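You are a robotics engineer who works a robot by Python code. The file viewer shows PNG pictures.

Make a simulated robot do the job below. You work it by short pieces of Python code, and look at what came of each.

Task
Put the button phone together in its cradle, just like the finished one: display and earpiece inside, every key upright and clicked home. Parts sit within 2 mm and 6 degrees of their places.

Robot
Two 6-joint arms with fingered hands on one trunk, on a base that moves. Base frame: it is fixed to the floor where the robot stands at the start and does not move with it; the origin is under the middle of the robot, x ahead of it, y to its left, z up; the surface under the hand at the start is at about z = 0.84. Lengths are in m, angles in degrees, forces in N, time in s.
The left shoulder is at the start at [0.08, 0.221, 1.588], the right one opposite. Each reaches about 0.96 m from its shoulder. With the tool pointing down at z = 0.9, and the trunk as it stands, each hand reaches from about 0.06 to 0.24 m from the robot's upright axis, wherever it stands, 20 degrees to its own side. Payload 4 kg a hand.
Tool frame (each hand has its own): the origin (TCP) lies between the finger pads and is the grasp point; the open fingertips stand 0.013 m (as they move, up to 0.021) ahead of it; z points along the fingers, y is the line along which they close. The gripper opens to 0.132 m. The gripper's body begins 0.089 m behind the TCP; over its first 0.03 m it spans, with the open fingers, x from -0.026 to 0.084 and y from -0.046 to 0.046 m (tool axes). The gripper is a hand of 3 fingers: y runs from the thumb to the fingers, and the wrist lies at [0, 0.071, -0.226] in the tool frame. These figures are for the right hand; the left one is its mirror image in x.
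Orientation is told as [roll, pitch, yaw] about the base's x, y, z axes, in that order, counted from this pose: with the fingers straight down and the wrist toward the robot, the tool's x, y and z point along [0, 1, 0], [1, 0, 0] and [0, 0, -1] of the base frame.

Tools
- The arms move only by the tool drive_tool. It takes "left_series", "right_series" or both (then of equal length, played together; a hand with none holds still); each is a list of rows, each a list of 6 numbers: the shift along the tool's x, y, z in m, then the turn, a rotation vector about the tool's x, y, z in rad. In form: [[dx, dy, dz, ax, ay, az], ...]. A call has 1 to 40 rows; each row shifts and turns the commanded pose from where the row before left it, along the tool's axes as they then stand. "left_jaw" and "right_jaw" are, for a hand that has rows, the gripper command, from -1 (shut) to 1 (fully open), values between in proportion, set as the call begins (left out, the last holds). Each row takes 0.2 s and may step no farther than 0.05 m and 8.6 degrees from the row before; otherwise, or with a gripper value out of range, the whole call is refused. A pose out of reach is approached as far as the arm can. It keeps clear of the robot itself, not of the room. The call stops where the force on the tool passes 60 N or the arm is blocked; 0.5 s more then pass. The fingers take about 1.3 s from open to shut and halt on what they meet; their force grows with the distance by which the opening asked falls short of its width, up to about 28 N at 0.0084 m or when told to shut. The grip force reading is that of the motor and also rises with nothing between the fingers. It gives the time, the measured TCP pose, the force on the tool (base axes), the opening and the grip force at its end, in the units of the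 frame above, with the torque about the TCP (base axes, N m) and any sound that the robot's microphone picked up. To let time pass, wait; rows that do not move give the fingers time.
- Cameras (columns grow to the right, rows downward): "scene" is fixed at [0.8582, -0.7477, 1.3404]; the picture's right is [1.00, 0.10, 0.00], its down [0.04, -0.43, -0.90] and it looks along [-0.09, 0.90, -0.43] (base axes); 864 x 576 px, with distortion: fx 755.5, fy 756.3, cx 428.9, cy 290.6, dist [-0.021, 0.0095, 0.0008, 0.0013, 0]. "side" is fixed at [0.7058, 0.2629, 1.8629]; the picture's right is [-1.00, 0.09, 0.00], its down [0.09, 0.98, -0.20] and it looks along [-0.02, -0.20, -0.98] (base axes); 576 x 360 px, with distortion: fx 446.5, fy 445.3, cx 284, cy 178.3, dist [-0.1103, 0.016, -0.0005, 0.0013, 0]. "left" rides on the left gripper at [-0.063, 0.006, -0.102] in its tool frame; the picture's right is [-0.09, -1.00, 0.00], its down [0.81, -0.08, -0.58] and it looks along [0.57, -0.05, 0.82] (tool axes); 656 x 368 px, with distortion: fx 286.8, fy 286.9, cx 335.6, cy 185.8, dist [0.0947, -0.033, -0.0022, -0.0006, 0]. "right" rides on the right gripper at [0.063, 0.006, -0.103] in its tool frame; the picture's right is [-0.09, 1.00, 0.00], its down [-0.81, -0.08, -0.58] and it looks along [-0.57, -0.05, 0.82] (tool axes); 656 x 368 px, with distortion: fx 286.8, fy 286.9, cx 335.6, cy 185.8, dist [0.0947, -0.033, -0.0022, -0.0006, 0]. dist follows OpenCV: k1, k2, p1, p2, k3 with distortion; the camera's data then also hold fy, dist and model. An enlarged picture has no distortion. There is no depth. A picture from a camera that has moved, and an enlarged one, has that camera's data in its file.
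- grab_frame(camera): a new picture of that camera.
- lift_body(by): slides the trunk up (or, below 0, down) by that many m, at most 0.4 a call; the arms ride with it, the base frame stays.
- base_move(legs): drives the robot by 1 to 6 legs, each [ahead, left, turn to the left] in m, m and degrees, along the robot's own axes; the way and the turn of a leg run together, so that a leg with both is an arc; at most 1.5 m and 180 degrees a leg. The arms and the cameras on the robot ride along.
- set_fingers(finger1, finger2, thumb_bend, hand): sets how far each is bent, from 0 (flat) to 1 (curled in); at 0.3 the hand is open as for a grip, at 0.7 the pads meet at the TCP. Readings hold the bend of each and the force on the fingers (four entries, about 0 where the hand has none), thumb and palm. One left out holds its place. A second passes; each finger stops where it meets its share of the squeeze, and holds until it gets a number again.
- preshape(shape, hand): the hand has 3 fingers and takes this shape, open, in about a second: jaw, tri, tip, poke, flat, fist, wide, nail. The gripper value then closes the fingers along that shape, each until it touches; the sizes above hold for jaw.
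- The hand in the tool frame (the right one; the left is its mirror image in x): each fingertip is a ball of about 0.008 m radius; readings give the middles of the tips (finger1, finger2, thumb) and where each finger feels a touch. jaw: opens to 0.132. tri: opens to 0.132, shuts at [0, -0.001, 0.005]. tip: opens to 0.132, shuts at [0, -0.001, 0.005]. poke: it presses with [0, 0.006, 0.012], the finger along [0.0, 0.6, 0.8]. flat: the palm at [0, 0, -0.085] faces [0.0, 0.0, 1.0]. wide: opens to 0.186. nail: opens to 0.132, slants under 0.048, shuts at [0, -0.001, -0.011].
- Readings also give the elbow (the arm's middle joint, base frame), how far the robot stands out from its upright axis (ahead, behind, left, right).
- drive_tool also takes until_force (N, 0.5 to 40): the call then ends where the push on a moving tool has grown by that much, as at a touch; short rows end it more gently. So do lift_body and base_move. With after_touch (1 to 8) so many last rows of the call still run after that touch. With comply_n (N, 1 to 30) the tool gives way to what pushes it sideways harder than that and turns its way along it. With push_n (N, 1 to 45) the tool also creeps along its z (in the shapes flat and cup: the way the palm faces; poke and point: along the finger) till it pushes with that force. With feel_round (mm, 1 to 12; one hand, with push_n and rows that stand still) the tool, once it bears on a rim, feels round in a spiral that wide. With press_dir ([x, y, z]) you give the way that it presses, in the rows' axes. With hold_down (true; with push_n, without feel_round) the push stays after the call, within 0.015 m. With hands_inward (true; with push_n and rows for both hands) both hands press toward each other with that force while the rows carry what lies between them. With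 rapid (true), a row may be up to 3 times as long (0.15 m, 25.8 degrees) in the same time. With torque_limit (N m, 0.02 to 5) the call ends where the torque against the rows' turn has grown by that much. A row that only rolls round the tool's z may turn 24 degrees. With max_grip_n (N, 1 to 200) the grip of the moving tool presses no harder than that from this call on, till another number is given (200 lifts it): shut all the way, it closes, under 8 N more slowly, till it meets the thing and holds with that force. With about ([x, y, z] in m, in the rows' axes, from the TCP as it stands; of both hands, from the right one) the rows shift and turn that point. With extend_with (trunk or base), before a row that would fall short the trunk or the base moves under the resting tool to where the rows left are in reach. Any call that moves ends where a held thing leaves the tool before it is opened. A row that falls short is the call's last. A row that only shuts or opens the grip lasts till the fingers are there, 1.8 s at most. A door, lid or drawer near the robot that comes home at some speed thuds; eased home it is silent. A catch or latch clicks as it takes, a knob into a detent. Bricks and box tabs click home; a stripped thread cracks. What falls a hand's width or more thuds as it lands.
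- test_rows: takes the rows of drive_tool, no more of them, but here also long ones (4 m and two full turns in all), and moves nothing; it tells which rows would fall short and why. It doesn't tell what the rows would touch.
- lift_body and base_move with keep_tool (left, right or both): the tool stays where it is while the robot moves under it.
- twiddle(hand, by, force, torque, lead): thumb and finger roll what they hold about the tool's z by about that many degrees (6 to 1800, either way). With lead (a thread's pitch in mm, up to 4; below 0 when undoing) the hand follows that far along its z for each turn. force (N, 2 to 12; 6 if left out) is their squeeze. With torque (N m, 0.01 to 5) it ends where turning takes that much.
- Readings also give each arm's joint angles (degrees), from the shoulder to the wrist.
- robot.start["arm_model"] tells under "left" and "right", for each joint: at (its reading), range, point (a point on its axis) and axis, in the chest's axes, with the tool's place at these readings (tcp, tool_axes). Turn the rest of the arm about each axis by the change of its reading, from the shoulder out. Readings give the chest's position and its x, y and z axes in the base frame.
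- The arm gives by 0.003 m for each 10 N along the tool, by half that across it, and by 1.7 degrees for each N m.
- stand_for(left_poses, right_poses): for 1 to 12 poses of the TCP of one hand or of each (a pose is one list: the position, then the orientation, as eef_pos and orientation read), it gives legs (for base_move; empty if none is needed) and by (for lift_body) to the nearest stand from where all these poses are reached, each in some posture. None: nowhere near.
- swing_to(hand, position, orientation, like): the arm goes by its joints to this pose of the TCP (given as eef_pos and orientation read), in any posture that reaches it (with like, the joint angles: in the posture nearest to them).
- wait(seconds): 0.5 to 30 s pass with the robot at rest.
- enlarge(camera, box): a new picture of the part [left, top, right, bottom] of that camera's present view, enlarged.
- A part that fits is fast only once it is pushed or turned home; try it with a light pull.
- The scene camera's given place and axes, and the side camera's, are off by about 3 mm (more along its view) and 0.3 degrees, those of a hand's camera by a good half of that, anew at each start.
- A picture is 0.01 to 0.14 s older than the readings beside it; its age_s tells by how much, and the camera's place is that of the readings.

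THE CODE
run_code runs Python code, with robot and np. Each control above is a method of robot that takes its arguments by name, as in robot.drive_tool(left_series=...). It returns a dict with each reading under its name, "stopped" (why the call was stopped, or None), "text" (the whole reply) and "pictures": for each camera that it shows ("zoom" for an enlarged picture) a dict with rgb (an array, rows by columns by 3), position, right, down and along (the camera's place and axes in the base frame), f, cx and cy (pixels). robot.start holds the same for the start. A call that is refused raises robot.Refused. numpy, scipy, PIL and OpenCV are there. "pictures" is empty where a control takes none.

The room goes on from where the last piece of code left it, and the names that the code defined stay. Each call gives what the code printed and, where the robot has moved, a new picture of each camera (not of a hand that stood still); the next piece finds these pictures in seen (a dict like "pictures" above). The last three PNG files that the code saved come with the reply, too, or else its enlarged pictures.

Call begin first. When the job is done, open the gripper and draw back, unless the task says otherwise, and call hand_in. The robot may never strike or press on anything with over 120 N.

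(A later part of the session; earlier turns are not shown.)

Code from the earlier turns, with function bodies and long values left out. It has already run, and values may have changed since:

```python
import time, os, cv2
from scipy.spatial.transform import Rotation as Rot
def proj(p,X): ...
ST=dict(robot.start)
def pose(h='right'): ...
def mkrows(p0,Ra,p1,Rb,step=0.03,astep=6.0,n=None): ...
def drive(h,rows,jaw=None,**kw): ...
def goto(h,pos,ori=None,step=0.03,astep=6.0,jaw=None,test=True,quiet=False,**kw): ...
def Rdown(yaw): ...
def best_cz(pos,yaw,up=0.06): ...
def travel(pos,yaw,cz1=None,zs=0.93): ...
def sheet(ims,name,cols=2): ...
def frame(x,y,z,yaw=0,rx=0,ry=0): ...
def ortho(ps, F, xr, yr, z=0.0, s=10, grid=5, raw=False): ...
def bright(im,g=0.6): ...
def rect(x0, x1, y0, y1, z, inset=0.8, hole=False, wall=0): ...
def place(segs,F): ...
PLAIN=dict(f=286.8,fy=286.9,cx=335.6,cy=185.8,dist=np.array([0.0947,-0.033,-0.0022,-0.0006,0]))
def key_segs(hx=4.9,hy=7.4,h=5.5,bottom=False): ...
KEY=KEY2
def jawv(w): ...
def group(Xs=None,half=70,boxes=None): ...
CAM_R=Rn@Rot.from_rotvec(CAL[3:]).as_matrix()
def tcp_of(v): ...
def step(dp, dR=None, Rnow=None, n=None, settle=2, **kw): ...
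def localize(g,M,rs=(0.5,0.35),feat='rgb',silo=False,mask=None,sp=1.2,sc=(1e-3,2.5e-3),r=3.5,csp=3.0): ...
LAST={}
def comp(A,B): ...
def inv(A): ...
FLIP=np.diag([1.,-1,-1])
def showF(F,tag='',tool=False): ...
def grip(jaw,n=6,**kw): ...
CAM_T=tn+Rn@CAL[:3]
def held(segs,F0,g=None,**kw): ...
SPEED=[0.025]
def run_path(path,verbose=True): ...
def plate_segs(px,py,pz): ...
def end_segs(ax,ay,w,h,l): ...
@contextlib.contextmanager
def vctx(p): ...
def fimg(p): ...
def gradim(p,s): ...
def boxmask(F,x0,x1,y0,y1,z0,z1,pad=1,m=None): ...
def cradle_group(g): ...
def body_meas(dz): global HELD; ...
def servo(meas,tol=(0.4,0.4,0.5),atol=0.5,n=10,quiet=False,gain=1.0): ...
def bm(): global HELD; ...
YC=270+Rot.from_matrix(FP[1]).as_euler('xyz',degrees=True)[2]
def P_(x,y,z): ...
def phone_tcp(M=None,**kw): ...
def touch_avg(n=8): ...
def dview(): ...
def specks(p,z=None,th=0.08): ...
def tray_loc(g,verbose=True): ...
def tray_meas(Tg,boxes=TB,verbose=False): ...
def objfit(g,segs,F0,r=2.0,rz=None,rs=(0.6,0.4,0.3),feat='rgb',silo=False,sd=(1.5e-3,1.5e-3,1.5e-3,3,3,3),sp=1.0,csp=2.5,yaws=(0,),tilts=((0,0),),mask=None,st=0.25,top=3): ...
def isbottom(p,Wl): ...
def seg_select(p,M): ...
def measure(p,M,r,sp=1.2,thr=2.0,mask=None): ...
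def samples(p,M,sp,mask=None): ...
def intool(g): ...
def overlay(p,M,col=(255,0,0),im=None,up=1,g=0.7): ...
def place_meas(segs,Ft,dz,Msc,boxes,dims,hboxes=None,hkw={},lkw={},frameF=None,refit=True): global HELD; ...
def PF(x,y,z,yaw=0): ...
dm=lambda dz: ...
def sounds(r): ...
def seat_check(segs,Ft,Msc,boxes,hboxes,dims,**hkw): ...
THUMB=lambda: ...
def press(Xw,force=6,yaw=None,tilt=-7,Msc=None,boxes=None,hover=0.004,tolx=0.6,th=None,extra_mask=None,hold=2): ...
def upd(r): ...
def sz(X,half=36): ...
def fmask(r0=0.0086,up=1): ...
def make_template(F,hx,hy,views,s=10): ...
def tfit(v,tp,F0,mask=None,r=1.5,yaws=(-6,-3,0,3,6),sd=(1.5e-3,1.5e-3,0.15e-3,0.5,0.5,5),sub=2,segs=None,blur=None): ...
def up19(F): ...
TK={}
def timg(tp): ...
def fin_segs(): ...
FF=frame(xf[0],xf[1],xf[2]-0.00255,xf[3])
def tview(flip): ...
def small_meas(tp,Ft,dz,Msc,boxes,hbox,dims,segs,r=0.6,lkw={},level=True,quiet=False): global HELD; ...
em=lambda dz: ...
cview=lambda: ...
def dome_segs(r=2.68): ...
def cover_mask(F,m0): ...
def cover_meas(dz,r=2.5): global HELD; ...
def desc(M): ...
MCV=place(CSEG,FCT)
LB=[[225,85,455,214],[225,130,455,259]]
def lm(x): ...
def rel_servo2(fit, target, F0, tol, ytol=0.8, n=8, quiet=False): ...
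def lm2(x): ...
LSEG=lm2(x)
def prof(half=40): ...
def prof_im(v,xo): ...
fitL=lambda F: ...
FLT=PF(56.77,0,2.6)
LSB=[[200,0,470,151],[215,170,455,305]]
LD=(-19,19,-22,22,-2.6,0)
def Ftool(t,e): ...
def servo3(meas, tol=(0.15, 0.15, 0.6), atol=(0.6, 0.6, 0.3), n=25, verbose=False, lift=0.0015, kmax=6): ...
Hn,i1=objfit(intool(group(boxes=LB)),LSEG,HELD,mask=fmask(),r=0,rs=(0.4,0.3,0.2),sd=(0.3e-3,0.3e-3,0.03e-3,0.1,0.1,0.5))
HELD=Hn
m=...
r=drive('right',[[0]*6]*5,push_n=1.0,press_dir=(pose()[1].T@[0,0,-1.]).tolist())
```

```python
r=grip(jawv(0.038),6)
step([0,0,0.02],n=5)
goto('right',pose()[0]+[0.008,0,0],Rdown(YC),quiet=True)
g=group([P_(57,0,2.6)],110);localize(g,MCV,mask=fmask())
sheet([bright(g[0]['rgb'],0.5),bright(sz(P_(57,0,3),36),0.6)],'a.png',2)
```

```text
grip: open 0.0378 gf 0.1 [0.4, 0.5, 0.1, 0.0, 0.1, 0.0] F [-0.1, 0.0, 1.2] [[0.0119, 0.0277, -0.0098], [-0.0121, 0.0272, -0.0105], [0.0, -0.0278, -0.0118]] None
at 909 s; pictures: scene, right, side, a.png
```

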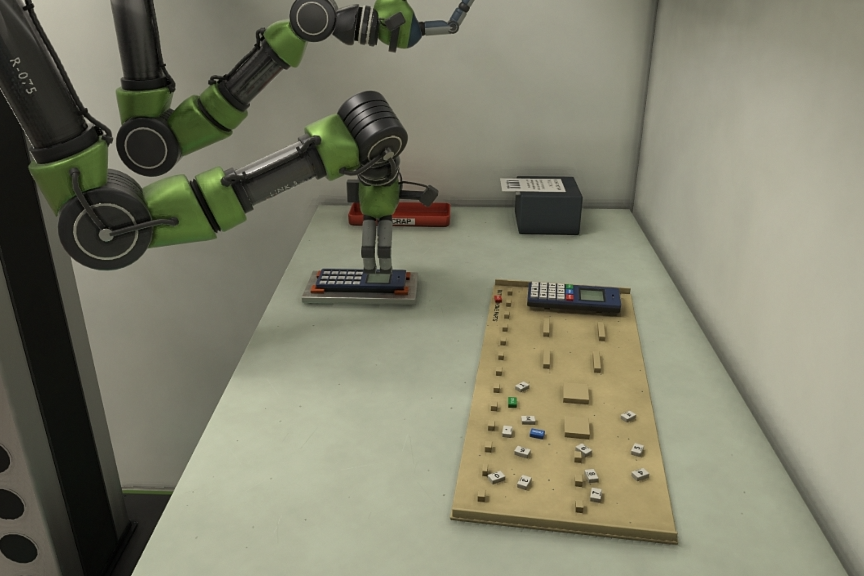

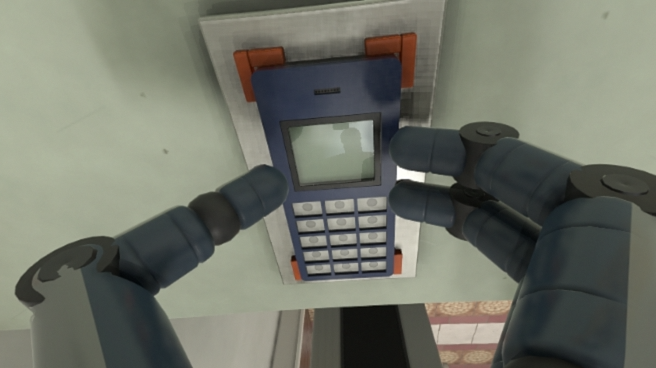

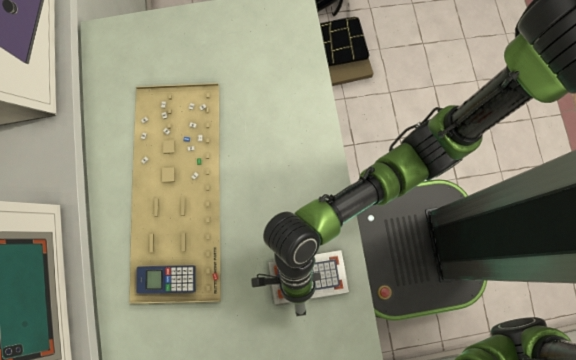

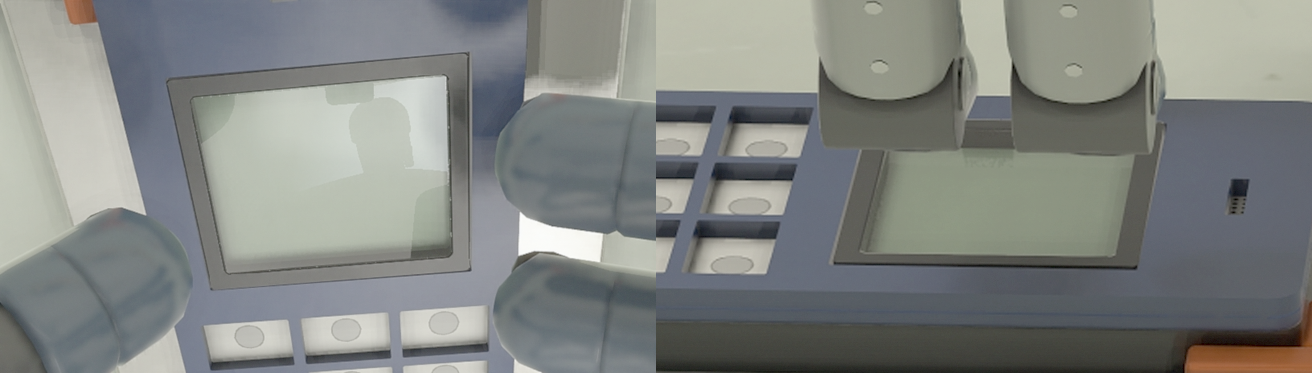

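```python
grip(jawv(0.024),5)
r=press(P_(56.8,0,2.6),force=6,Msc=MCV,boxes=[[130,0,400,151],[170,170,440,321]]);step([0,0,0.02],n=4)
```

```text
grip: open 0.0246 gf 0.1 [0.0, 0.0, 0.1, 0.0, 0.0, 0.0] F [-0.3, -0.2, -0.5] [[0.0118, 0.0203, -0.0099], [-0.0113, 0.0196, -0.0103], [-0.0003, -0.0213, -0.0119]] None
  [1] err tool mm [-0.13  0.3  -0.3 ] deg [-0.26  0.11  0.39] OK
   >>> heard: snap t= 914.6
press: F [-0.5, -0.4, 6.5] [0.0, 0.0, 0.1, 0.1, 6.9, 0.0] sank 0.2 ['heard: snap'] None
at 918 s; pictures: scene, right, side, 2085_zoom.png, 2088_zoom.png, 2089_zoom.png
```

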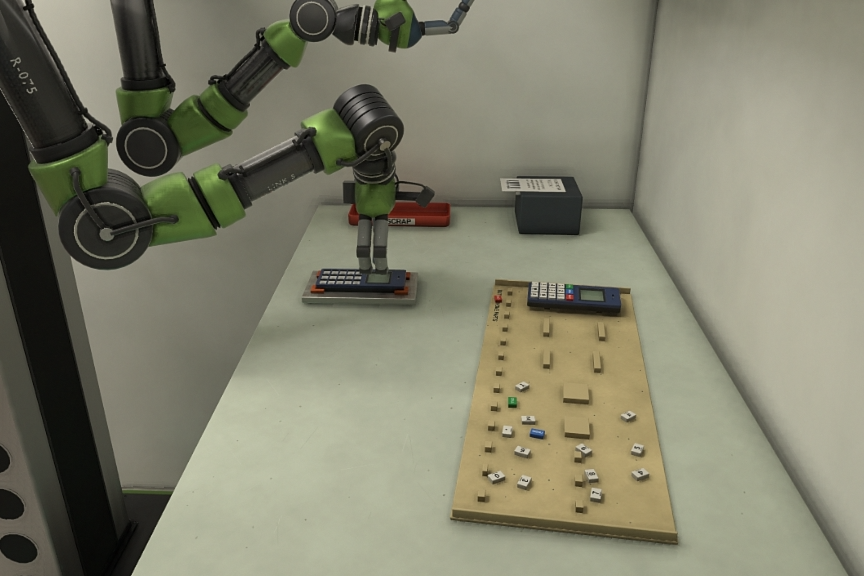

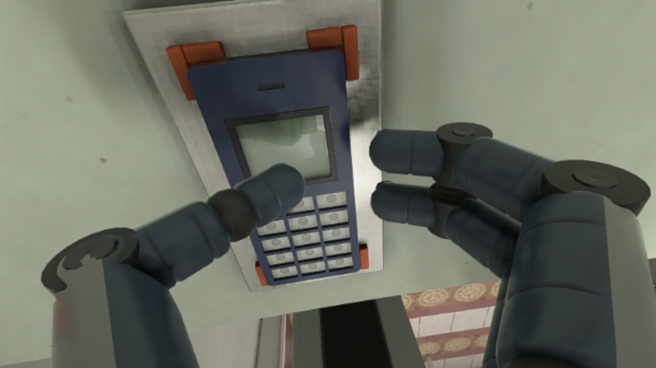

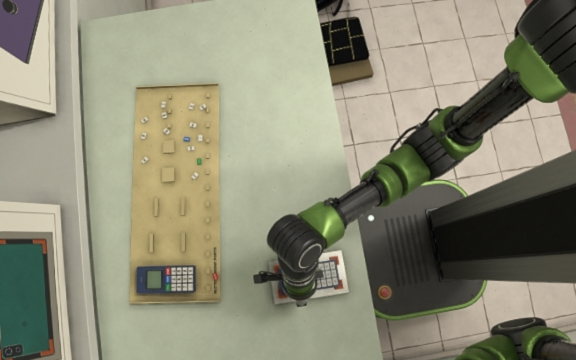

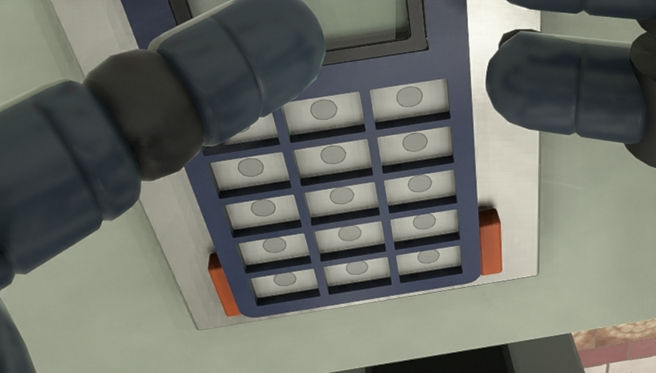

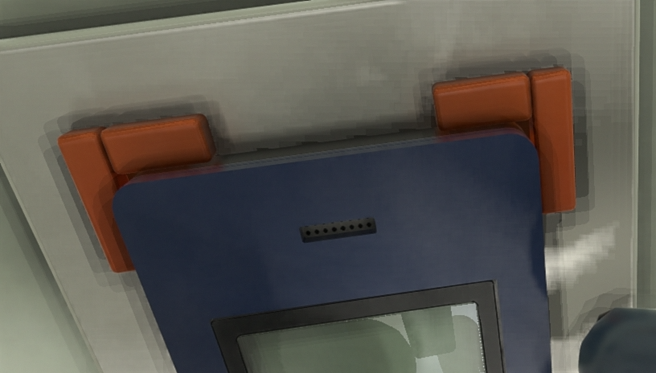

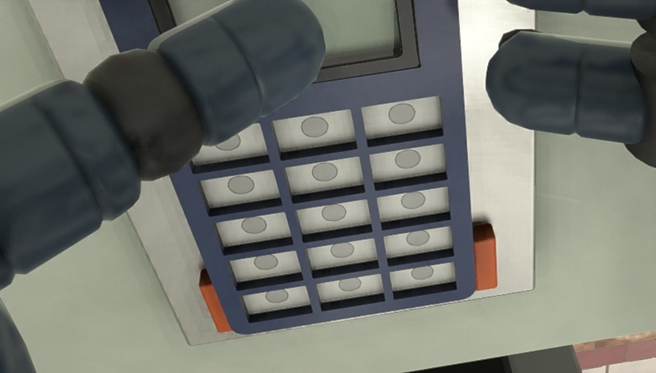

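```python
showF(FF,'FF')
SLOT={}
for i,row in enumerate([('*','0','#'),('7','8','9'),('4','5','6'),('1','2','3'),('CALL','MENU','END')]):
    for j,k in enumerate(row): SLOT[k]=((i-2)*12.5,(1-j)*17.47)
print(KEY['1'])
for k,v in KEY.items():
    o=[]
    for a in (270,90):
        y=(v[3]+a-5)%360;c,mg=best_cz(np.array([v[0],v[1],0.846]),y,0.03);o.append('yaw %3.0f cz %.2f m %5.1f'%(y,c,mg))
    print('%5s'%k,np.round(v[:2],3),o)
for y in (268,88): print('cradle',y,[best_cz(P_(x,yy,3),y,0.04) for x,yy in((25,17),(-25,-17))],'fin',best_cz(FF[0]+[0,0,0.02],y),'END',best_cz(np.array([0.861,0.26,0.846]),y+7))
print({k:(v['hx'],v['hy']) for k,v in TK.items()})
```

```text
FF [937.49 258.1  861.99] [ 0.    0.   -3.22]
[  0.8926   0.025    0.8486 135.3214]
    1 [0.893 0.025] ['yaw  40 cz 1.39 m  -2.9', 'yaw 220 cz 1.40 m  37.4']
 CALL [ 0.881 -0.009] ['yaw 267 cz 1.40 m  16.4', 'yaw  87 cz 1.40 m  15.2']
    2 [ 0.899 -0.042] ['yaw 359 cz 1.35 m -11.9', 'yaw 179 cz 1.56 m   0.7']
 MENU [ 0.908 -0.066] ['yaw 342 cz 1.32 m -13.7', 'yaw 162 cz 1.53 m  10.4']
    * [ 0.876 -0.066] ['yaw  80 cz 1.40 m  14.4', 'yaw 260 cz 1.40 m  17.1']
    6 [ 0.892 -0.1  ] ['yaw 153 cz 1.46 m  14.4', 'yaw 333 cz 1.35 m -11.1']
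    9 [ 0.956 -0.09 ] ['yaw 127 cz 1.40 m  20.0', 'yaw 307 cz 1.19 m -10.9']
    5 [ 1.011 -0.085] ['yaw  62 cz 1.18 m -32.9', 'yaw 242 cz 1.19 m  14.0']
    4 [ 1.009 -0.124] ['yaw 205 cz 1.30 m  15.6', 'yaw  25 cz 1.18 m -49.8']
    8 [ 0.96  -0.131] ['yaw 278 cz 1.23 m   2.2', 'yaw  98 cz 1.33 m  16.3']
    7 [ 0.961 -0.16 ] ['yaw  74 cz 1.24 m  11.8', 'yaw 254 cz 1.25 m  12.9']
    3 [ 0.893 -0.148] ['yaw 244 cz 1.40 m  24.4', 'yaw  64 cz 1.39 m  13.5']
    0 [ 0.865 -0.143] ['yaw 207 cz 1.40 m  40.6', 'yaw  27 cz 1.40 m  -1.9']
    # [ 1.01  -0.024] ['yaw 216 cz 1.32 m  16.2', 'yaw  36 cz 1.18 m -43.6']
cradle 268 [(1.4000000000000001, 26.54963430381619), (1.4000000000000001, 25.15785745193689)] fin (1.36, 14.49887508168943) END (1.4000000000000001, 25.412044924567283)
cradle 88 [(1.5800000000000003, 7.251665745391378), (1.5800000000000003, 2.757739506756053)] fin (1.22, -2.9357548802162086) END (1.3900000000000001, 6.151640095684201)
{'1': (4.55, 7.0), 'CALL': (4.55, 7.0), '2': (4.55, 7.0), 'MENU': (4.55, 7.0), '*': (4.55, 7.0), '6': (4.55, 7.0), '9': (4.55, 7.0), '5': (4.55, 7.0), '4': (4.55, 7.0), '8': (4.55, 7.0), '7': (4.55, 7.0), '3': (4.55, 7.0), '0': (4.55, 7.0), '#': (4.55, 7.0)}
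at 918 s; pictures: none, as the robot has not moved
```

```python
SPEED[0]=0.025
step([0,0,0.02],n=2);goto('right',pose()[0],Rdown(YC),quiet=True)
grip(jawv(0.044),5)
FFp=lambda x,y,z:FF[0]+FF[1]@np.array([x,y,z])/1000
MFIN=place(fin_segs()+rect(37.65,75.88,-22.1,22.1,0,1.5,True,0),FF)
FV=[]
travel(FFp(-20,0,22),266.8,1.36)
for dx in (-20,-50,15):
    goto('right',FFp(dx,0,22),Rdown(266.8),quiet=True)
    g=group([FFp(x,0,2.5) for x in(25,0,-25)],85);u=group([FFp(57,0,0)],130);g=g[:-1]+[u[0],g[-1]]
    info=localize(g,MFIN,mask=fmask());print(info['inl'],info['n'],(info['e']*1000).round(2));FV.append(g)
sheet([overlay(v,MFIN) for g in FV for v in g[:2]],'a.png',2)
```

```text
grip: open 0.0437 gf 0.1 [0.0, 0.0, 0.0, 0.0, 0.1, 0.1] F [1.3, 0.4, 0.5] [[0.0118, 0.0297, -0.0109], [-0.0121, 0.0299, -0.0111], [0.0006, -0.0307, -0.0122]] None
['trunk 1.36', '14 rows'] [0.9178, 0.2584, 0.8821] [-0.4, 0.1, -93.2] [-12.8, 43.6, 0.0, 51.4, 37.9, -81.7, 108.5] open 0.0437
0.8733067729083666 1255 [ 0.88  0.8  -0.59 -1.47  0.09 -0.09]
0.9364864864864865 740 [-0.01 -0.14 -0.65  0.83  1.66 -0.68]
0.867598137059215 1503 [ 1.46  1.32 -0.2  -1.68  0.54 -0.77]
at 930 s; pictures: scene, right, left, side, a.png
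```

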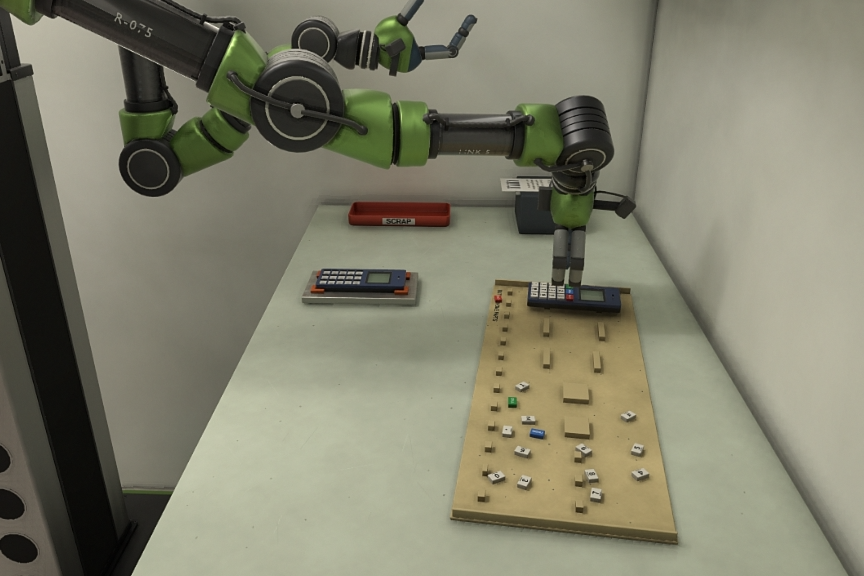

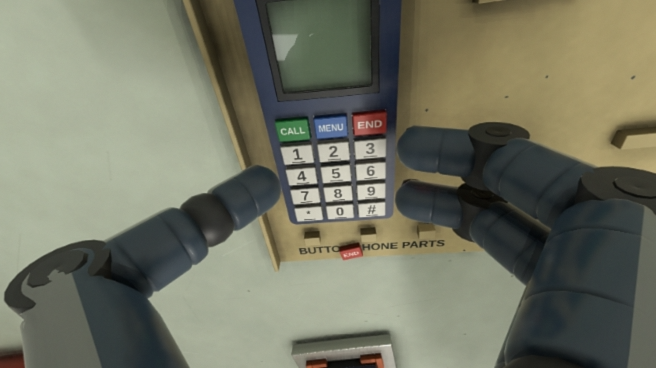

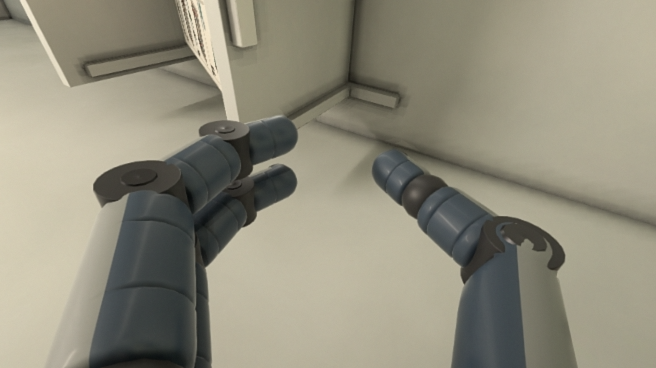

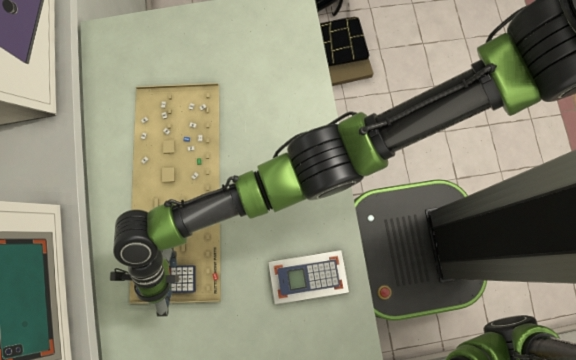

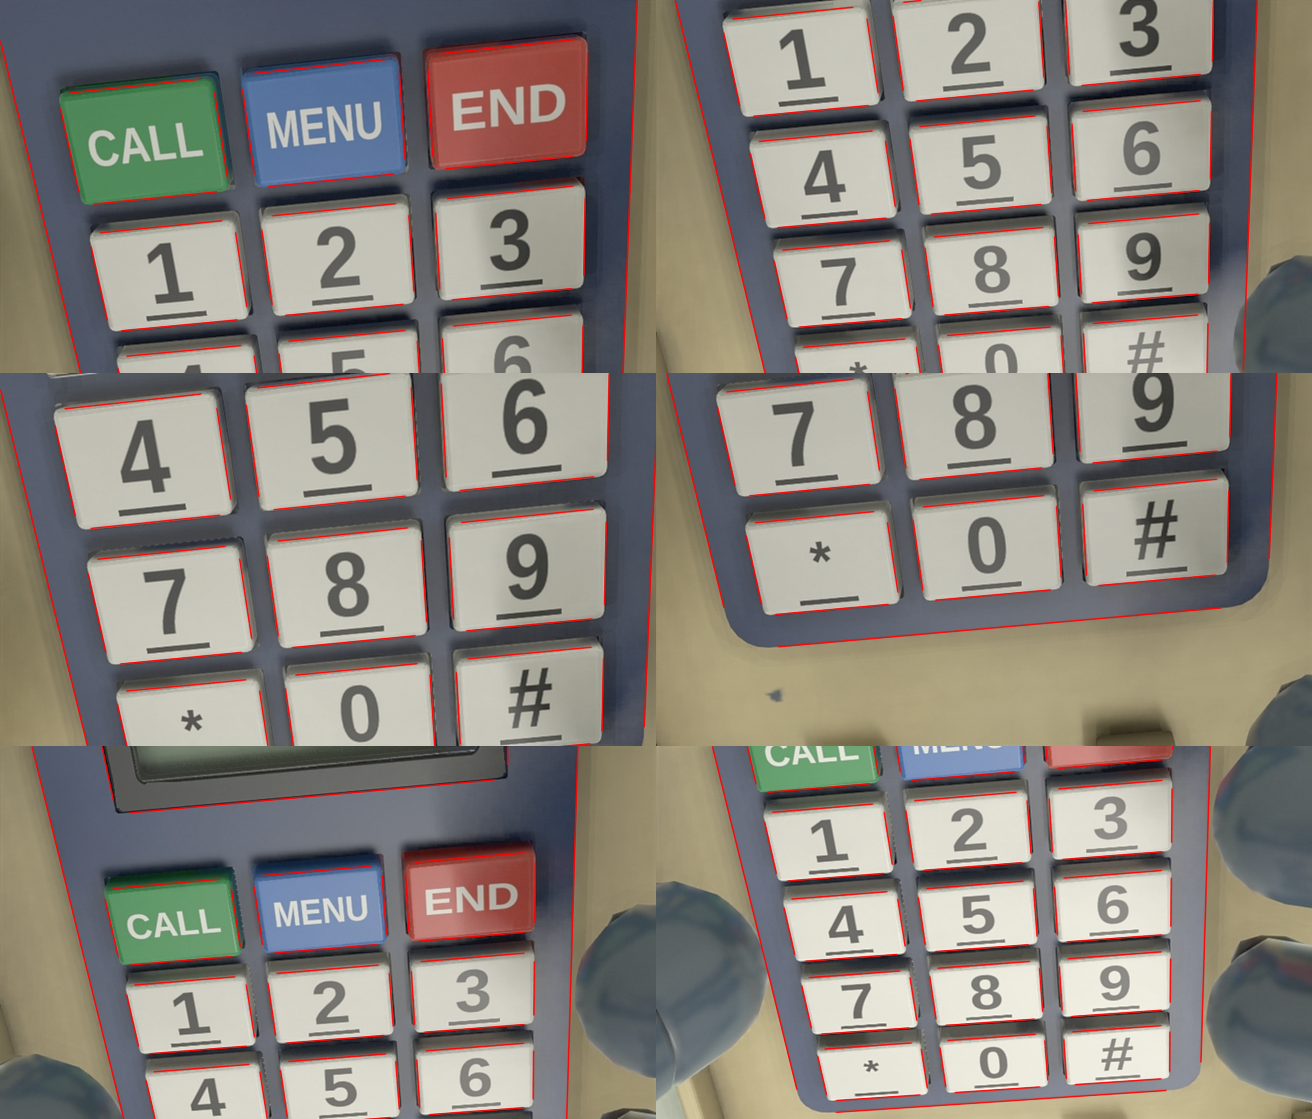

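```python
def bestview(g,X):
    c=[(np.linalg.norm((proj(v,X)[0]-[328,186])/[328,186]),i) for i,v in enumerate(g[:-1])];d,i=min(c);return g[i],d
TK0=dict(TK);TF={};ims=[]
for k,(sx,sy) in SLOT.items():
    Fk=(FFp(sx,sy,2.55),FF[1]);vv=[bestview(g,Fk[0]) for g in FV]
    def inside(v):
        u=proj(v,np.array([[a,b,0] for a in(-5,5) for b in(-7.5,7.5)])/1000@Fk[1].T+Fk[0]);return (u>2).all() and (u[:,0]<653).all() and (u[:,1]<370).all()
    vs=[v for v,d in vv if inside(v)]
    TF[k]=make_template(Fk,4.3,6.6,[vs[0]])
    o=[]
    for v in vs[1:]:
        F,i1=tfit(v,TF[k],Fk,r=0.6,yaws=(0,),sd=(1e-3,1e-3,1e-6,0.01,0.01,3));o.append((comp(inv(Fk),F)[0][:2]*1000).round(2))
    F,i1=tfit(vs[0],TK0[k],Fk,r=0.9,yaws=(-2,0,2),sd=(1e-3,1e-3,1e-6,0.01,0.01,3)) if k in TK0 else (Fk,{'ncc':0})
    rel=comp(inv(Fk),F)
    print('%5s'%k,len(vs),o,'old tpl',(rel[0][:2]*1000).round(2),np.round(Rot.from_matrix(rel[1]).as_euler('xyz',degrees=True)[2],1),round(i1['ncc'],2))
    ims.append(np.ascontiguousarray(np.rot90(ortho(vs[0],Fk,(-7,7),(-9,9),0,16,grid=1,raw=True))))
for im in ims:
    cv2.rectangle(im,(int((9-7.4)*16),int((7-4.9)*16)),(int((9+7.4)*16),int((7+4.9)*16)),(255,0,0),1);cv2.line(im,(144,0),(144,224),(255,0,0),1)
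sheet(ims,'a.png',3)
```

```text
* 3 [array([-0.04, -0.1 ]), array([-0.2 , -0.06])] old tpl [-0.54  0.37] -0.1 0.8
    0 3 [array([ 0.08, -0.01]), array([-0.08,  0.01])] old tpl [-0.15  0.09] 0.3 0.98
    # 3 [array([-0.05, -0.16]), array([-0.24, -0.13])] old tpl [-0.03 -0.04] 0.2 0.76
    7 3 [array([-0.07, -0.1 ]), array([-0.18, -0.09])] old tpl [-0.07  0.09] 0.2 0.84
    8 3 [array([-0.05, -0.12]), array([-0.18, -0.11])] old tpl [-0.05  0.1 ] 0.1 0.84
    9 3 [array([-0.08, -0.12]), array([-0.2 , -0.12])] old tpl [0.07 0.01] 0.8 0.86
    4 3 [array([-0.05, -0.09]), array([-0.16, -0.09])] old tpl [-0.06 -0.08] 0.4 0.9
    5 2 [array([-0.03, -0.  ])] old tpl [-0.07  0.58] 0.1 0.9
    6 2 [array([-0.15, -0.11])] old tpl [0.06 0.09] 0.5 0.88
    1 2 [array([-0.15, -0.09])] old tpl [-0.24  0.27] 0.2 0.93
    2 2 [array([-0.03, -0.02])] old tpl [-0.1  -0.15] 0.5 0.95
    3 2 [array([-0.03, -0.01])] old tpl [-0.05  0.04] 0.7 0.97
 CALL 2 [array([-0.03, -0.01])] old tpl [ 0.25 -0.22] 0.9 0.94
 MENU 2 [array([-0.03, -0.02])] old tpl [-0.09 -0.17] 0.6 0.91
  END 2 [array([-0.04, -0.03])] old tpl [0. 0.] 0.0 0
at 930 s; pictures: a.png
```

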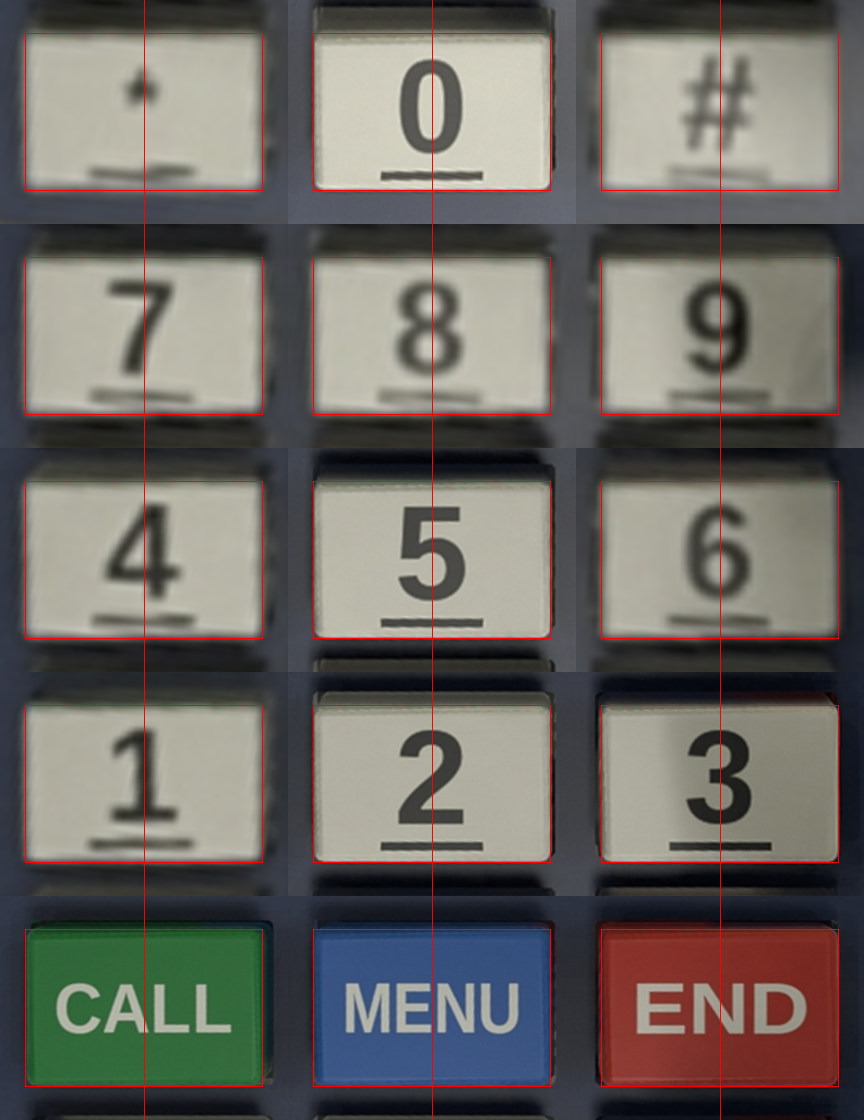

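```python
ims=[]
for k,(sx,sy) in SLOT.items():
    Fk=(FFp(sx,sy,2.55),FF[1])
    def inside(v):
        u=proj(v,np.array([[a,b,0] for a in(-4.6,4.6) for b in(-7,7)])/1000@Fk[1].T+Fk[0]);return v['f']>900 and (u>2).all() and (u[:,0]<653).all() and (u[:,1]<370).all()
    vs=[v for g in FV for v in g if inside(v)]
    TF[k]=make_template(Fk,4.3,6.6,[vs[0]]);o=[]
    for v in vs[1:]:
        F,i1=tfit(v,TF[k],Fk,r=0.6,yaws=(0,),sd=(1e-3,1e-3,1e-6,0.01,0.01,3));o.append((comp(inv(Fk),F)[0][:2]*1000).round(2).tolist())
    print(k,o)
    ims.append(np.ascontiguousarray(np.rot90(np.clip(np.exp(TF[k]['T'])*150,0,255).astype(np.uint8)))[...,None].repeat(3,2))
sheet(ims,'a.png',3)
goto('right',np.array([0.855,0.26,0.885]),Rdown(275),quiet=True)
g=group([np.array([0.861,0.26,0.8486])],100);sheet([bright(ortho(g,frame(0.861,0.26,0.8486,0),(-30,30),(-40,40),0,9),0.8)],'b.png',1)
```

```text
* [[0.07, -0.01], [-0.07, 0.02], [-0.09, 0.02]]
0 [[0.08, -0.01], [-0.07, 0.01], [-0.08, 0.01]]
# [[0.09, -0.01], [-0.06, 0.01], [-0.07, 0.01]]
7 [[0.01, -0.0], [0.08, -0.0], [0.08, -0.01], [-0.05, 0.01], [-0.06, 0.02]]
8 [[0.01, -0.0], [0.09, -0.0], [-0.05, 0.0], [-0.06, 0.0]]
9 [[0.01, -0.0], [0.1, 0.01], [-0.04, 0.01], [-0.05, 0.01]]
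4 [[0.08, -0.0], [-0.03, 0.0], [-0.04, 0.01]]
5 [[0.09, -0.0], [-0.03, -0.0]]
6 [[-0.03, -0.0], [-0.03, -0.0]]
1 [[-0.01, -0.01], [-0.04, -0.01], [-0.03, -0.0]]
2 [[-0.03, -0.02], [-0.03, -0.01]]
3 [[-0.03, -0.01], [-0.03, -0.01]]
CALL [[-0.03, -0.01]]
MENU [[-0.03, -0.02]]
END [[-0.04, -0.03]]
at 931 s; pictures: scene, right, side, a.png, b.png
```

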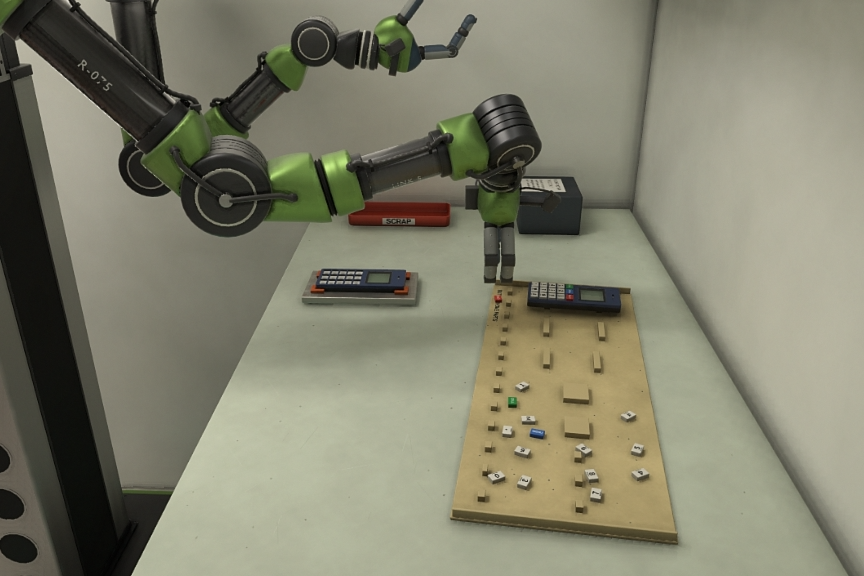

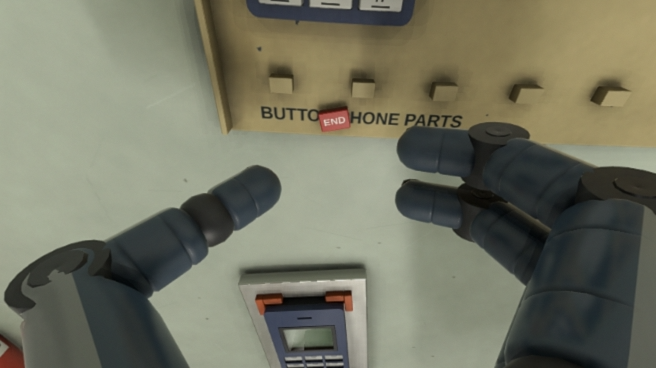

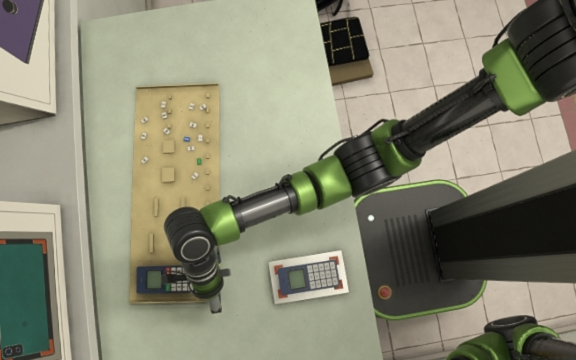

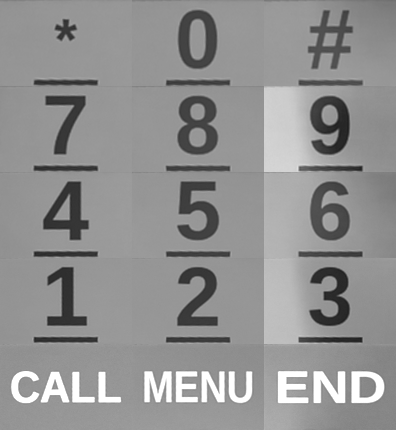

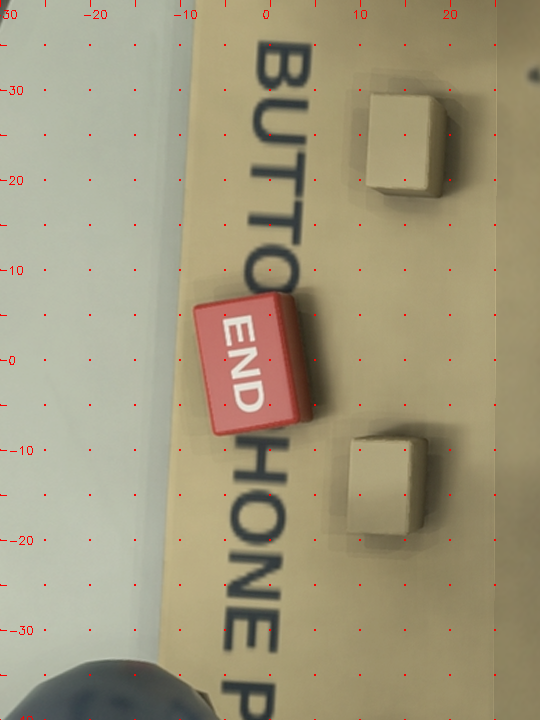

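```python
COL=('CALL','MENU','END')
def hat(l,k,col):
    se=cv2.getStructuringElement(cv2.MORPH_ELLIPSE,(k|1,k|1))
    return l-cv2.morphologyEx(l,cv2.MORPH_OPEN if col else cv2.MORPH_CLOSE,se)
TK={}
for k,t in TF.items():
    T=cv2.GaussianBlur(t['T'].astype(np.float32),(0,0),0.7);T=hat(T,23,k in COL)
    mx=cv2.dilate(np.abs(T),np.ones((15,15),np.uint8));mx=cv2.GaussianBlur(np.maximum(mx,0.5*np.abs(T).max()),(0,0),3)
    TK[k]=dict(t,T=T/mx*0.9)
def kfit(v,k,F0,mask=None,**kw):
    ppm=v['f']/np.linalg.norm(F0[0]-v['position'])/1000
    w=dict(v);l=cv2.GaussianBlur(np.log(v['rgb'].astype(np.float32).mean(2)+8),(0,0),max(0.6,ppm*0.08));w['_log']=hat(l,int(2.3*ppm),k in COL)
    return tfit(w,TK[k],F0,mask,**kw)
F,i1=kfit(g[0],'END',frame(0.858,0.2595,0.8486,9.5),r=2,sd=(2e-3,2e-3,1e-6,0.01,0.01,5));showF(F,'END');print(i1)
KEY['END']=np.array([*F[0],Rot.from_matrix(F[1]).as_euler('xyz',degrees=True)[2]])
POSTS=[(0.8755-0.00213*k,0.2838-0.03804*k) for k in range(13)]+[(0.9485,-0.103),(0.9464,-0.141),(0.9443,-0.179)]
def poly(F,x0,x1,y0,y1):
    return (np.array([[x0,y0,0],[x1,y0,0],[x1,y1,0],[x0,y1,0]])@F[1].T+F[0]*1000)[:,:2]
def pdist(A,B):
    def d1(A,B):
        Pp=np.concatenate([np.linspace(A[i],A[(i+1)%4],12) for i in range(4)]);return min(-cv2.pointPolygonTest(B.astype(np.float32),(float(x),float(y)),True) for x,y in Pp)
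    return min(d1(A,B),d1(B,A))
def kframe(k): return frame(*KEY[k])
def ktarget(a=5,x=6.1,flip=False,z=-2.9,y=-2.0): return Ftool([x,y,z],[0,0,a+(180 if flip else 0)])
DONE=[]
def clearance(k,tg,w=10):
    T=comp(kframe(k),inv(tg));fp=[poly(T,6.8,17.2,4,w/2+15),poly(T,-17.2,-6.8,2,w/2+15),poly(T,-6,6,-w/2-15,-6)]
    ob=[('post',poly(frame(x,y,0,-3.2),-3.5,3.5,-5.5,5.5)) for x,y in POSTS]+[(q,poly(kframe(q),-4.9,4.9,-7.4,7.4)) for q in KEY if q!=k and q not in DONE]
    ob+=[('block',poly(frame(0.9517,-0.0518,0,-3.2),-13,13,-15,15))]
    ob=[o for o in ob if np.linalg.norm(o[1].mean(0)-T[0][:2]*1000)<55]
    return min([(round(pdist(f,o[1]),1),o[0],i) for i,f in enumerate(fp) for o in ob]+[(99,'',0)]),T
for k in KEY:
    o=[]
    for nm,tg in (('A1',ktarget()),('B1',ktarget(flip=True)),('A2',ktarget(-5,-6.1)),('B2',ktarget(-5,-6.1,True))):
        c,T=clearance(k,tg);y=(np.degrees(np.arctan2(T[1][1,1],T[1][0,1])))%360
        o.append('%s y%3.0f m%3.0f c%4.1f %-5s'%(nm,y,best_cz(T[0],y,0.03)[1],c[0],c[1]))
    print('%4s'%k,' | '.join(o))
sheet([np.ascontiguousarray(np.rot90(np.clip(np.exp(t['T'])*120,0,255).astype(np.uint8)))[...,None].repeat(3,2) for t in TK.values()],'a.png',3)
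```

```text
END [858.16 259.63 848.6 ] [0.   0.   9.08]
{'ncc': 0.9880691283553954, 'n': 2838, 'sd': array([0.    , 0.    , 0.    , 0.01  , 0.01  , 0.1082])}
   1 A1 y 40 m -3 c 5.6 CALL  | B1 y220 m 34 c 0.9 post  | A2 y 50 m  0 c 7.6 post  | B2 y230 m 33 c 2.8 CALL 
CALL A1 y267 m 14 c-4.6 post  | B1 y 87 m 15 c 6.1 1     | A2 y277 m 15 c 6.0 1     | B2 y 97 m 15 c 0.8 post 
   2 A1 y359 m-13 c-4.6 MENU  | B1 y179 m -1 c 2.0 CALL  | A2 y  9 m-11 c 7.9 MENU  | B2 y189 m 14 c-2.2 *    
MENU A1 y342 m-13 c 5.9 block | B1 y162 m 11 c-4.7 2     | A2 y352 m-15 c 4.5 2     | B2 y172 m -8 c 4.8 *    
   * A1 y 80 m 15 c-0.8 2     | B1 y260 m 14 c 1.8 post  | A2 y 90 m 14 c-5.1 post  | B2 y270 m 14 c 2.6 MENU 
   6 A1 y153 m 14 c-0.2 *     | B1 y333 m-11 c11.6 3     | A2 y163 m  2 c 9.7 *     | B2 y343 m-13 c 8.4 MENU 
   9 A1 y127 m 27 c-6.1 block | B1 y307 m-10 c-4.9 post  | A2 y137 m 31 c-1.8 post  | B2 y317 m-24 c-1.1 post 
   5 A1 y 62 m-36 c10.1 4     | B1 y242 m 14 c 7.2 4     | A2 y 72 m-25 c16.1 4     | B2 y252 m -0 c 7.9 4    
   4 A1 y205 m 14 c13.9 5     | B1 y 25 m-52 c14.9 5     | A2 y215 m 16 c19.8 8     | B2 y 35 m-45 c-0.6 5    
   8 A1 y278 m  2 c-4.9 post  | B1 y 98 m 15 c 1.5 post  | A2 y288 m-20 c-3.3 7     | B2 y108 m 19 c-0.6 post 
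   7 A1 y 74 m 11 c-2.9 8     | B1 y254 m 14 c-2.8 post  | A2 y 84 m 15 c-5.0 post  | B2 y264 m  7 c 0.3 post 
   3 A1 y244 m 19 c-3.3 0     | B1 y 64 m 12 c12.7 0     | A2 y254 m 16 c 8.5 0     | B2 y 74 m 15 c 2.4 0    
   0 A1 y207 m 35 c-4.8 post  | B1 y 27 m -2 c-4.9 3     | A2 y217 m 31 c-2.5 post  | B2 y 37 m  3 c-3.0 post 
   # A1 y216 m 15 c99.0       | B1 y 36 m-46 c99.0       | A2 y226 m 15 c99.0       | B2 y 46 m-38 c99.0      
 END A1 y274 m 24 c-1.1 post  | B1 y 94 m  8 c-4.6 post  | A2 y284 m 20 c-3.5 post  | B2 y104 m 14 c 6.6 post
at 931 s; pictures: a.png
```

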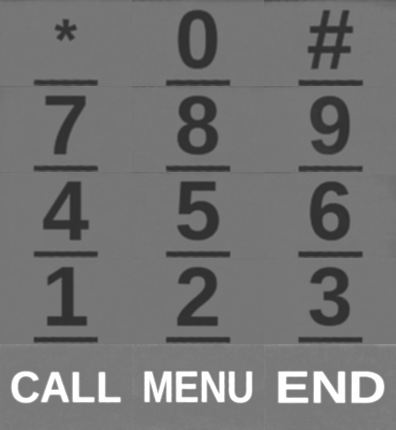

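```python
def ktarget(a=5,x=6.1,flip=False,z=-2.7,y=-2.0,tilt=-2):
    return (np.array([x,y,z])/1000,FLIP@Rot.from_euler('x',tilt,degrees=True).as_matrix()@Rot.from_euler('z',a+(180 if flip else 0),degrees=True).as_matrix())
yawof=lambda R:float(np.degrees(np.arctan2(R[1,1],R[0,1]))%360)
def headof(F): return float(np.degrees(np.arctan2(F[1][1,0],F[1][0,0])))
def see_key(k,r=2.5,yaws=(-4,0,4),half=60):
    F0=kframe(k);g=group([F0[0]],half);F,i1=kfit(g[0],k,F0,fmask(),r=r,yaws=yaws,sd=(2e-3,2e-3,1e-6,0.01,0.01,5))
    LAST['g']=g;LAST['i1']=i1;LAST['tcp']=tcp_of(g[0]);LAST['Fk']=F
    if i1['ncc']<0.7: raise RuntimeError('key %s not seen %.2f'%(k,i1['ncc']))
    KEY[k]=np.array([*F[0],headof(F)]);return F
KB=[[280,105,400,172]]
def key_in_tool(k,H0,r=2.0,yaws=(-6,-3,0,3,6),g=None,sd=(2e-3,2e-3,1e-6,0.01,0.01,5),quiet=False):
    if g is None:
        q=dict(PLAIN,position=CAM_T,right=CAM_R[:,0],down=CAM_R[:,1],along=CAM_R[:,2]);u,v=proj(q,H0[0])[0]
        g=group(boxes=[[float(u-57),float(v-32),float(u+57),float(v+32)]])
    gt=intool(g);H,i1=kfit(gt[0],k,H0,fmask(0.0082),r=r,yaws=yaws,sd=sd);LAST['gt']=gt;LAST['i1']=i1
    if not quiet: showF(H,'  key %s in tool (ncc %.2f n %d)'%(k,i1['ncc'],i1['n']),True)
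    return H,i1
def FFs(): return np.array(ST['right_finger forces'])[[0,1,4]]
def hover_key(k,tg,w=0.010,c=None):
    T=comp(kframe(k),inv(tg));y=yawof(T[1])
    if abs(ST['right_opening']-w)>0.0012: grip(jawv(w),6,max_grip_n=4)
    p,R=pose()
    if np.linalg.norm((p-T[0])[:2])>0.02 or abs((yawof(R)-y+180)%360-180)>15:
        travel(T[0]+[0,0,0.022],y,c or best_cz(T[0],y,0.03)[0],zs=0.90)
    goto('right',T[0]+[0,0,0.010],T[1],quiet=True)
    def meas():
        F=see_key(k);p,R=LAST['tcp'];T=comp(F,inv(tg));return T[0]+[0,0,0.0045]-p,T[1]@R.T,R
    return servo(meas,tol=(0.7,0.55,1.5),atol=(1,1,1.5),quiet=True,n=8,gain=0.8)
def down_dir(): return (pose()[1].T@[0,0,-1.]).tolist()
def touch_key(k,tg):
    r=step([0,0,-0.0075],n=12,settle=0,until_force=1.0)
    r=drive('right',[[0]*6]*4,push_n=1.0,press_dir=down_dir());print('  touch F',r['right_force'],FFs(),'z',r['right_eef_pos'][2])
    return key_in_tool(k,tg)
for y in (0.17,0.08,-0.01):
    print([(x,y,[round(best_cz(np.array([x,y,0.843]),a,0.03)[1]) for a in (60,85,110,240,265)]) for x in (0.66,0.71,0.76,0.80)])
tg=ktarget(flip=True);ok=hover_key('3',tg);print(ok,KEY['3'],LAST['i1'])
H,i1=touch_key('3',tg)
sheet([overlay(LAST['gt'][0],place(key_segs(h=5),H)),LAST['gt'][-1]['rgb'],sz(kframe('3')[0],36)],'a.png',2)
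```

```text
[(0.66, 0.17, [5, 13, 14, 30, 16]), (0.71, 0.17, [9, 14, 15, 29, 16]), (0.76, 0.17, [6, 14, 15, 30, 17]), (0.8, 0.17, [4, 14, 15, 31, 19])]
[(0.66, 0.08, [7, 15, 15, 23, 14]), (0.71, 0.08, [11, 15, 15, 23, 15]), (0.76, 0.08, [12, 14, 14, 24, 14]), (0.8, 0.08, [10, 14, 14, 26, 15])]
[(0.66, -0.01, [13, 15, 15, 14, 14]), (0.71, -0.01, [15, 15, 15, 16, 15]), (0.76, -0.01, [16, 14, 15, 18, 14]), (0.8, -0.01, [13, 14, 17, 20, 14])]
grip: open 0.0092 gf 0.0 [0.0, 0.0, 0.0, 0.0, 0.1, 0.0] F [-0.3, 0.6, -0.9] [[0.0116, 0.0134, -0.0112], [-0.0117, 0.0132, -0.0114], [0.0001, -0.0129, -0.0117]] None
['2 rows', 'trunk 1.54', '30 rows', 'trunk 1.38', '5 rows'] [0.8998, -0.1484, 0.8657] [0.2, 0.0, 64.0] [12.2, 43.7, 0.0, 45.3, -38.5, -100.1, -75.8] open 0.0095
  [2] err tool mm [ 0.31  0.16 -0.47] deg [-0.41  0.32 -0.45] OK
True [  0.8936  -0.1483   0.8486 -21.9393] {'ncc': 0.9964261386938711, 'n': 2772, 'sd': array([0.    , 0.    , 0.    , 0.01  , 0.01  , 0.1909])}
  touch F [0.0, -0.4, -0.1] [0.1 0.  0.3] z 0.8434
  key 3 in tool (ncc 0.98 n 2838) [ 5.67 -1.99 -2.7 ] [   1.99   -0.19 -174.77]
at 955 s; pictures: scene, right, left, side, a.png
```

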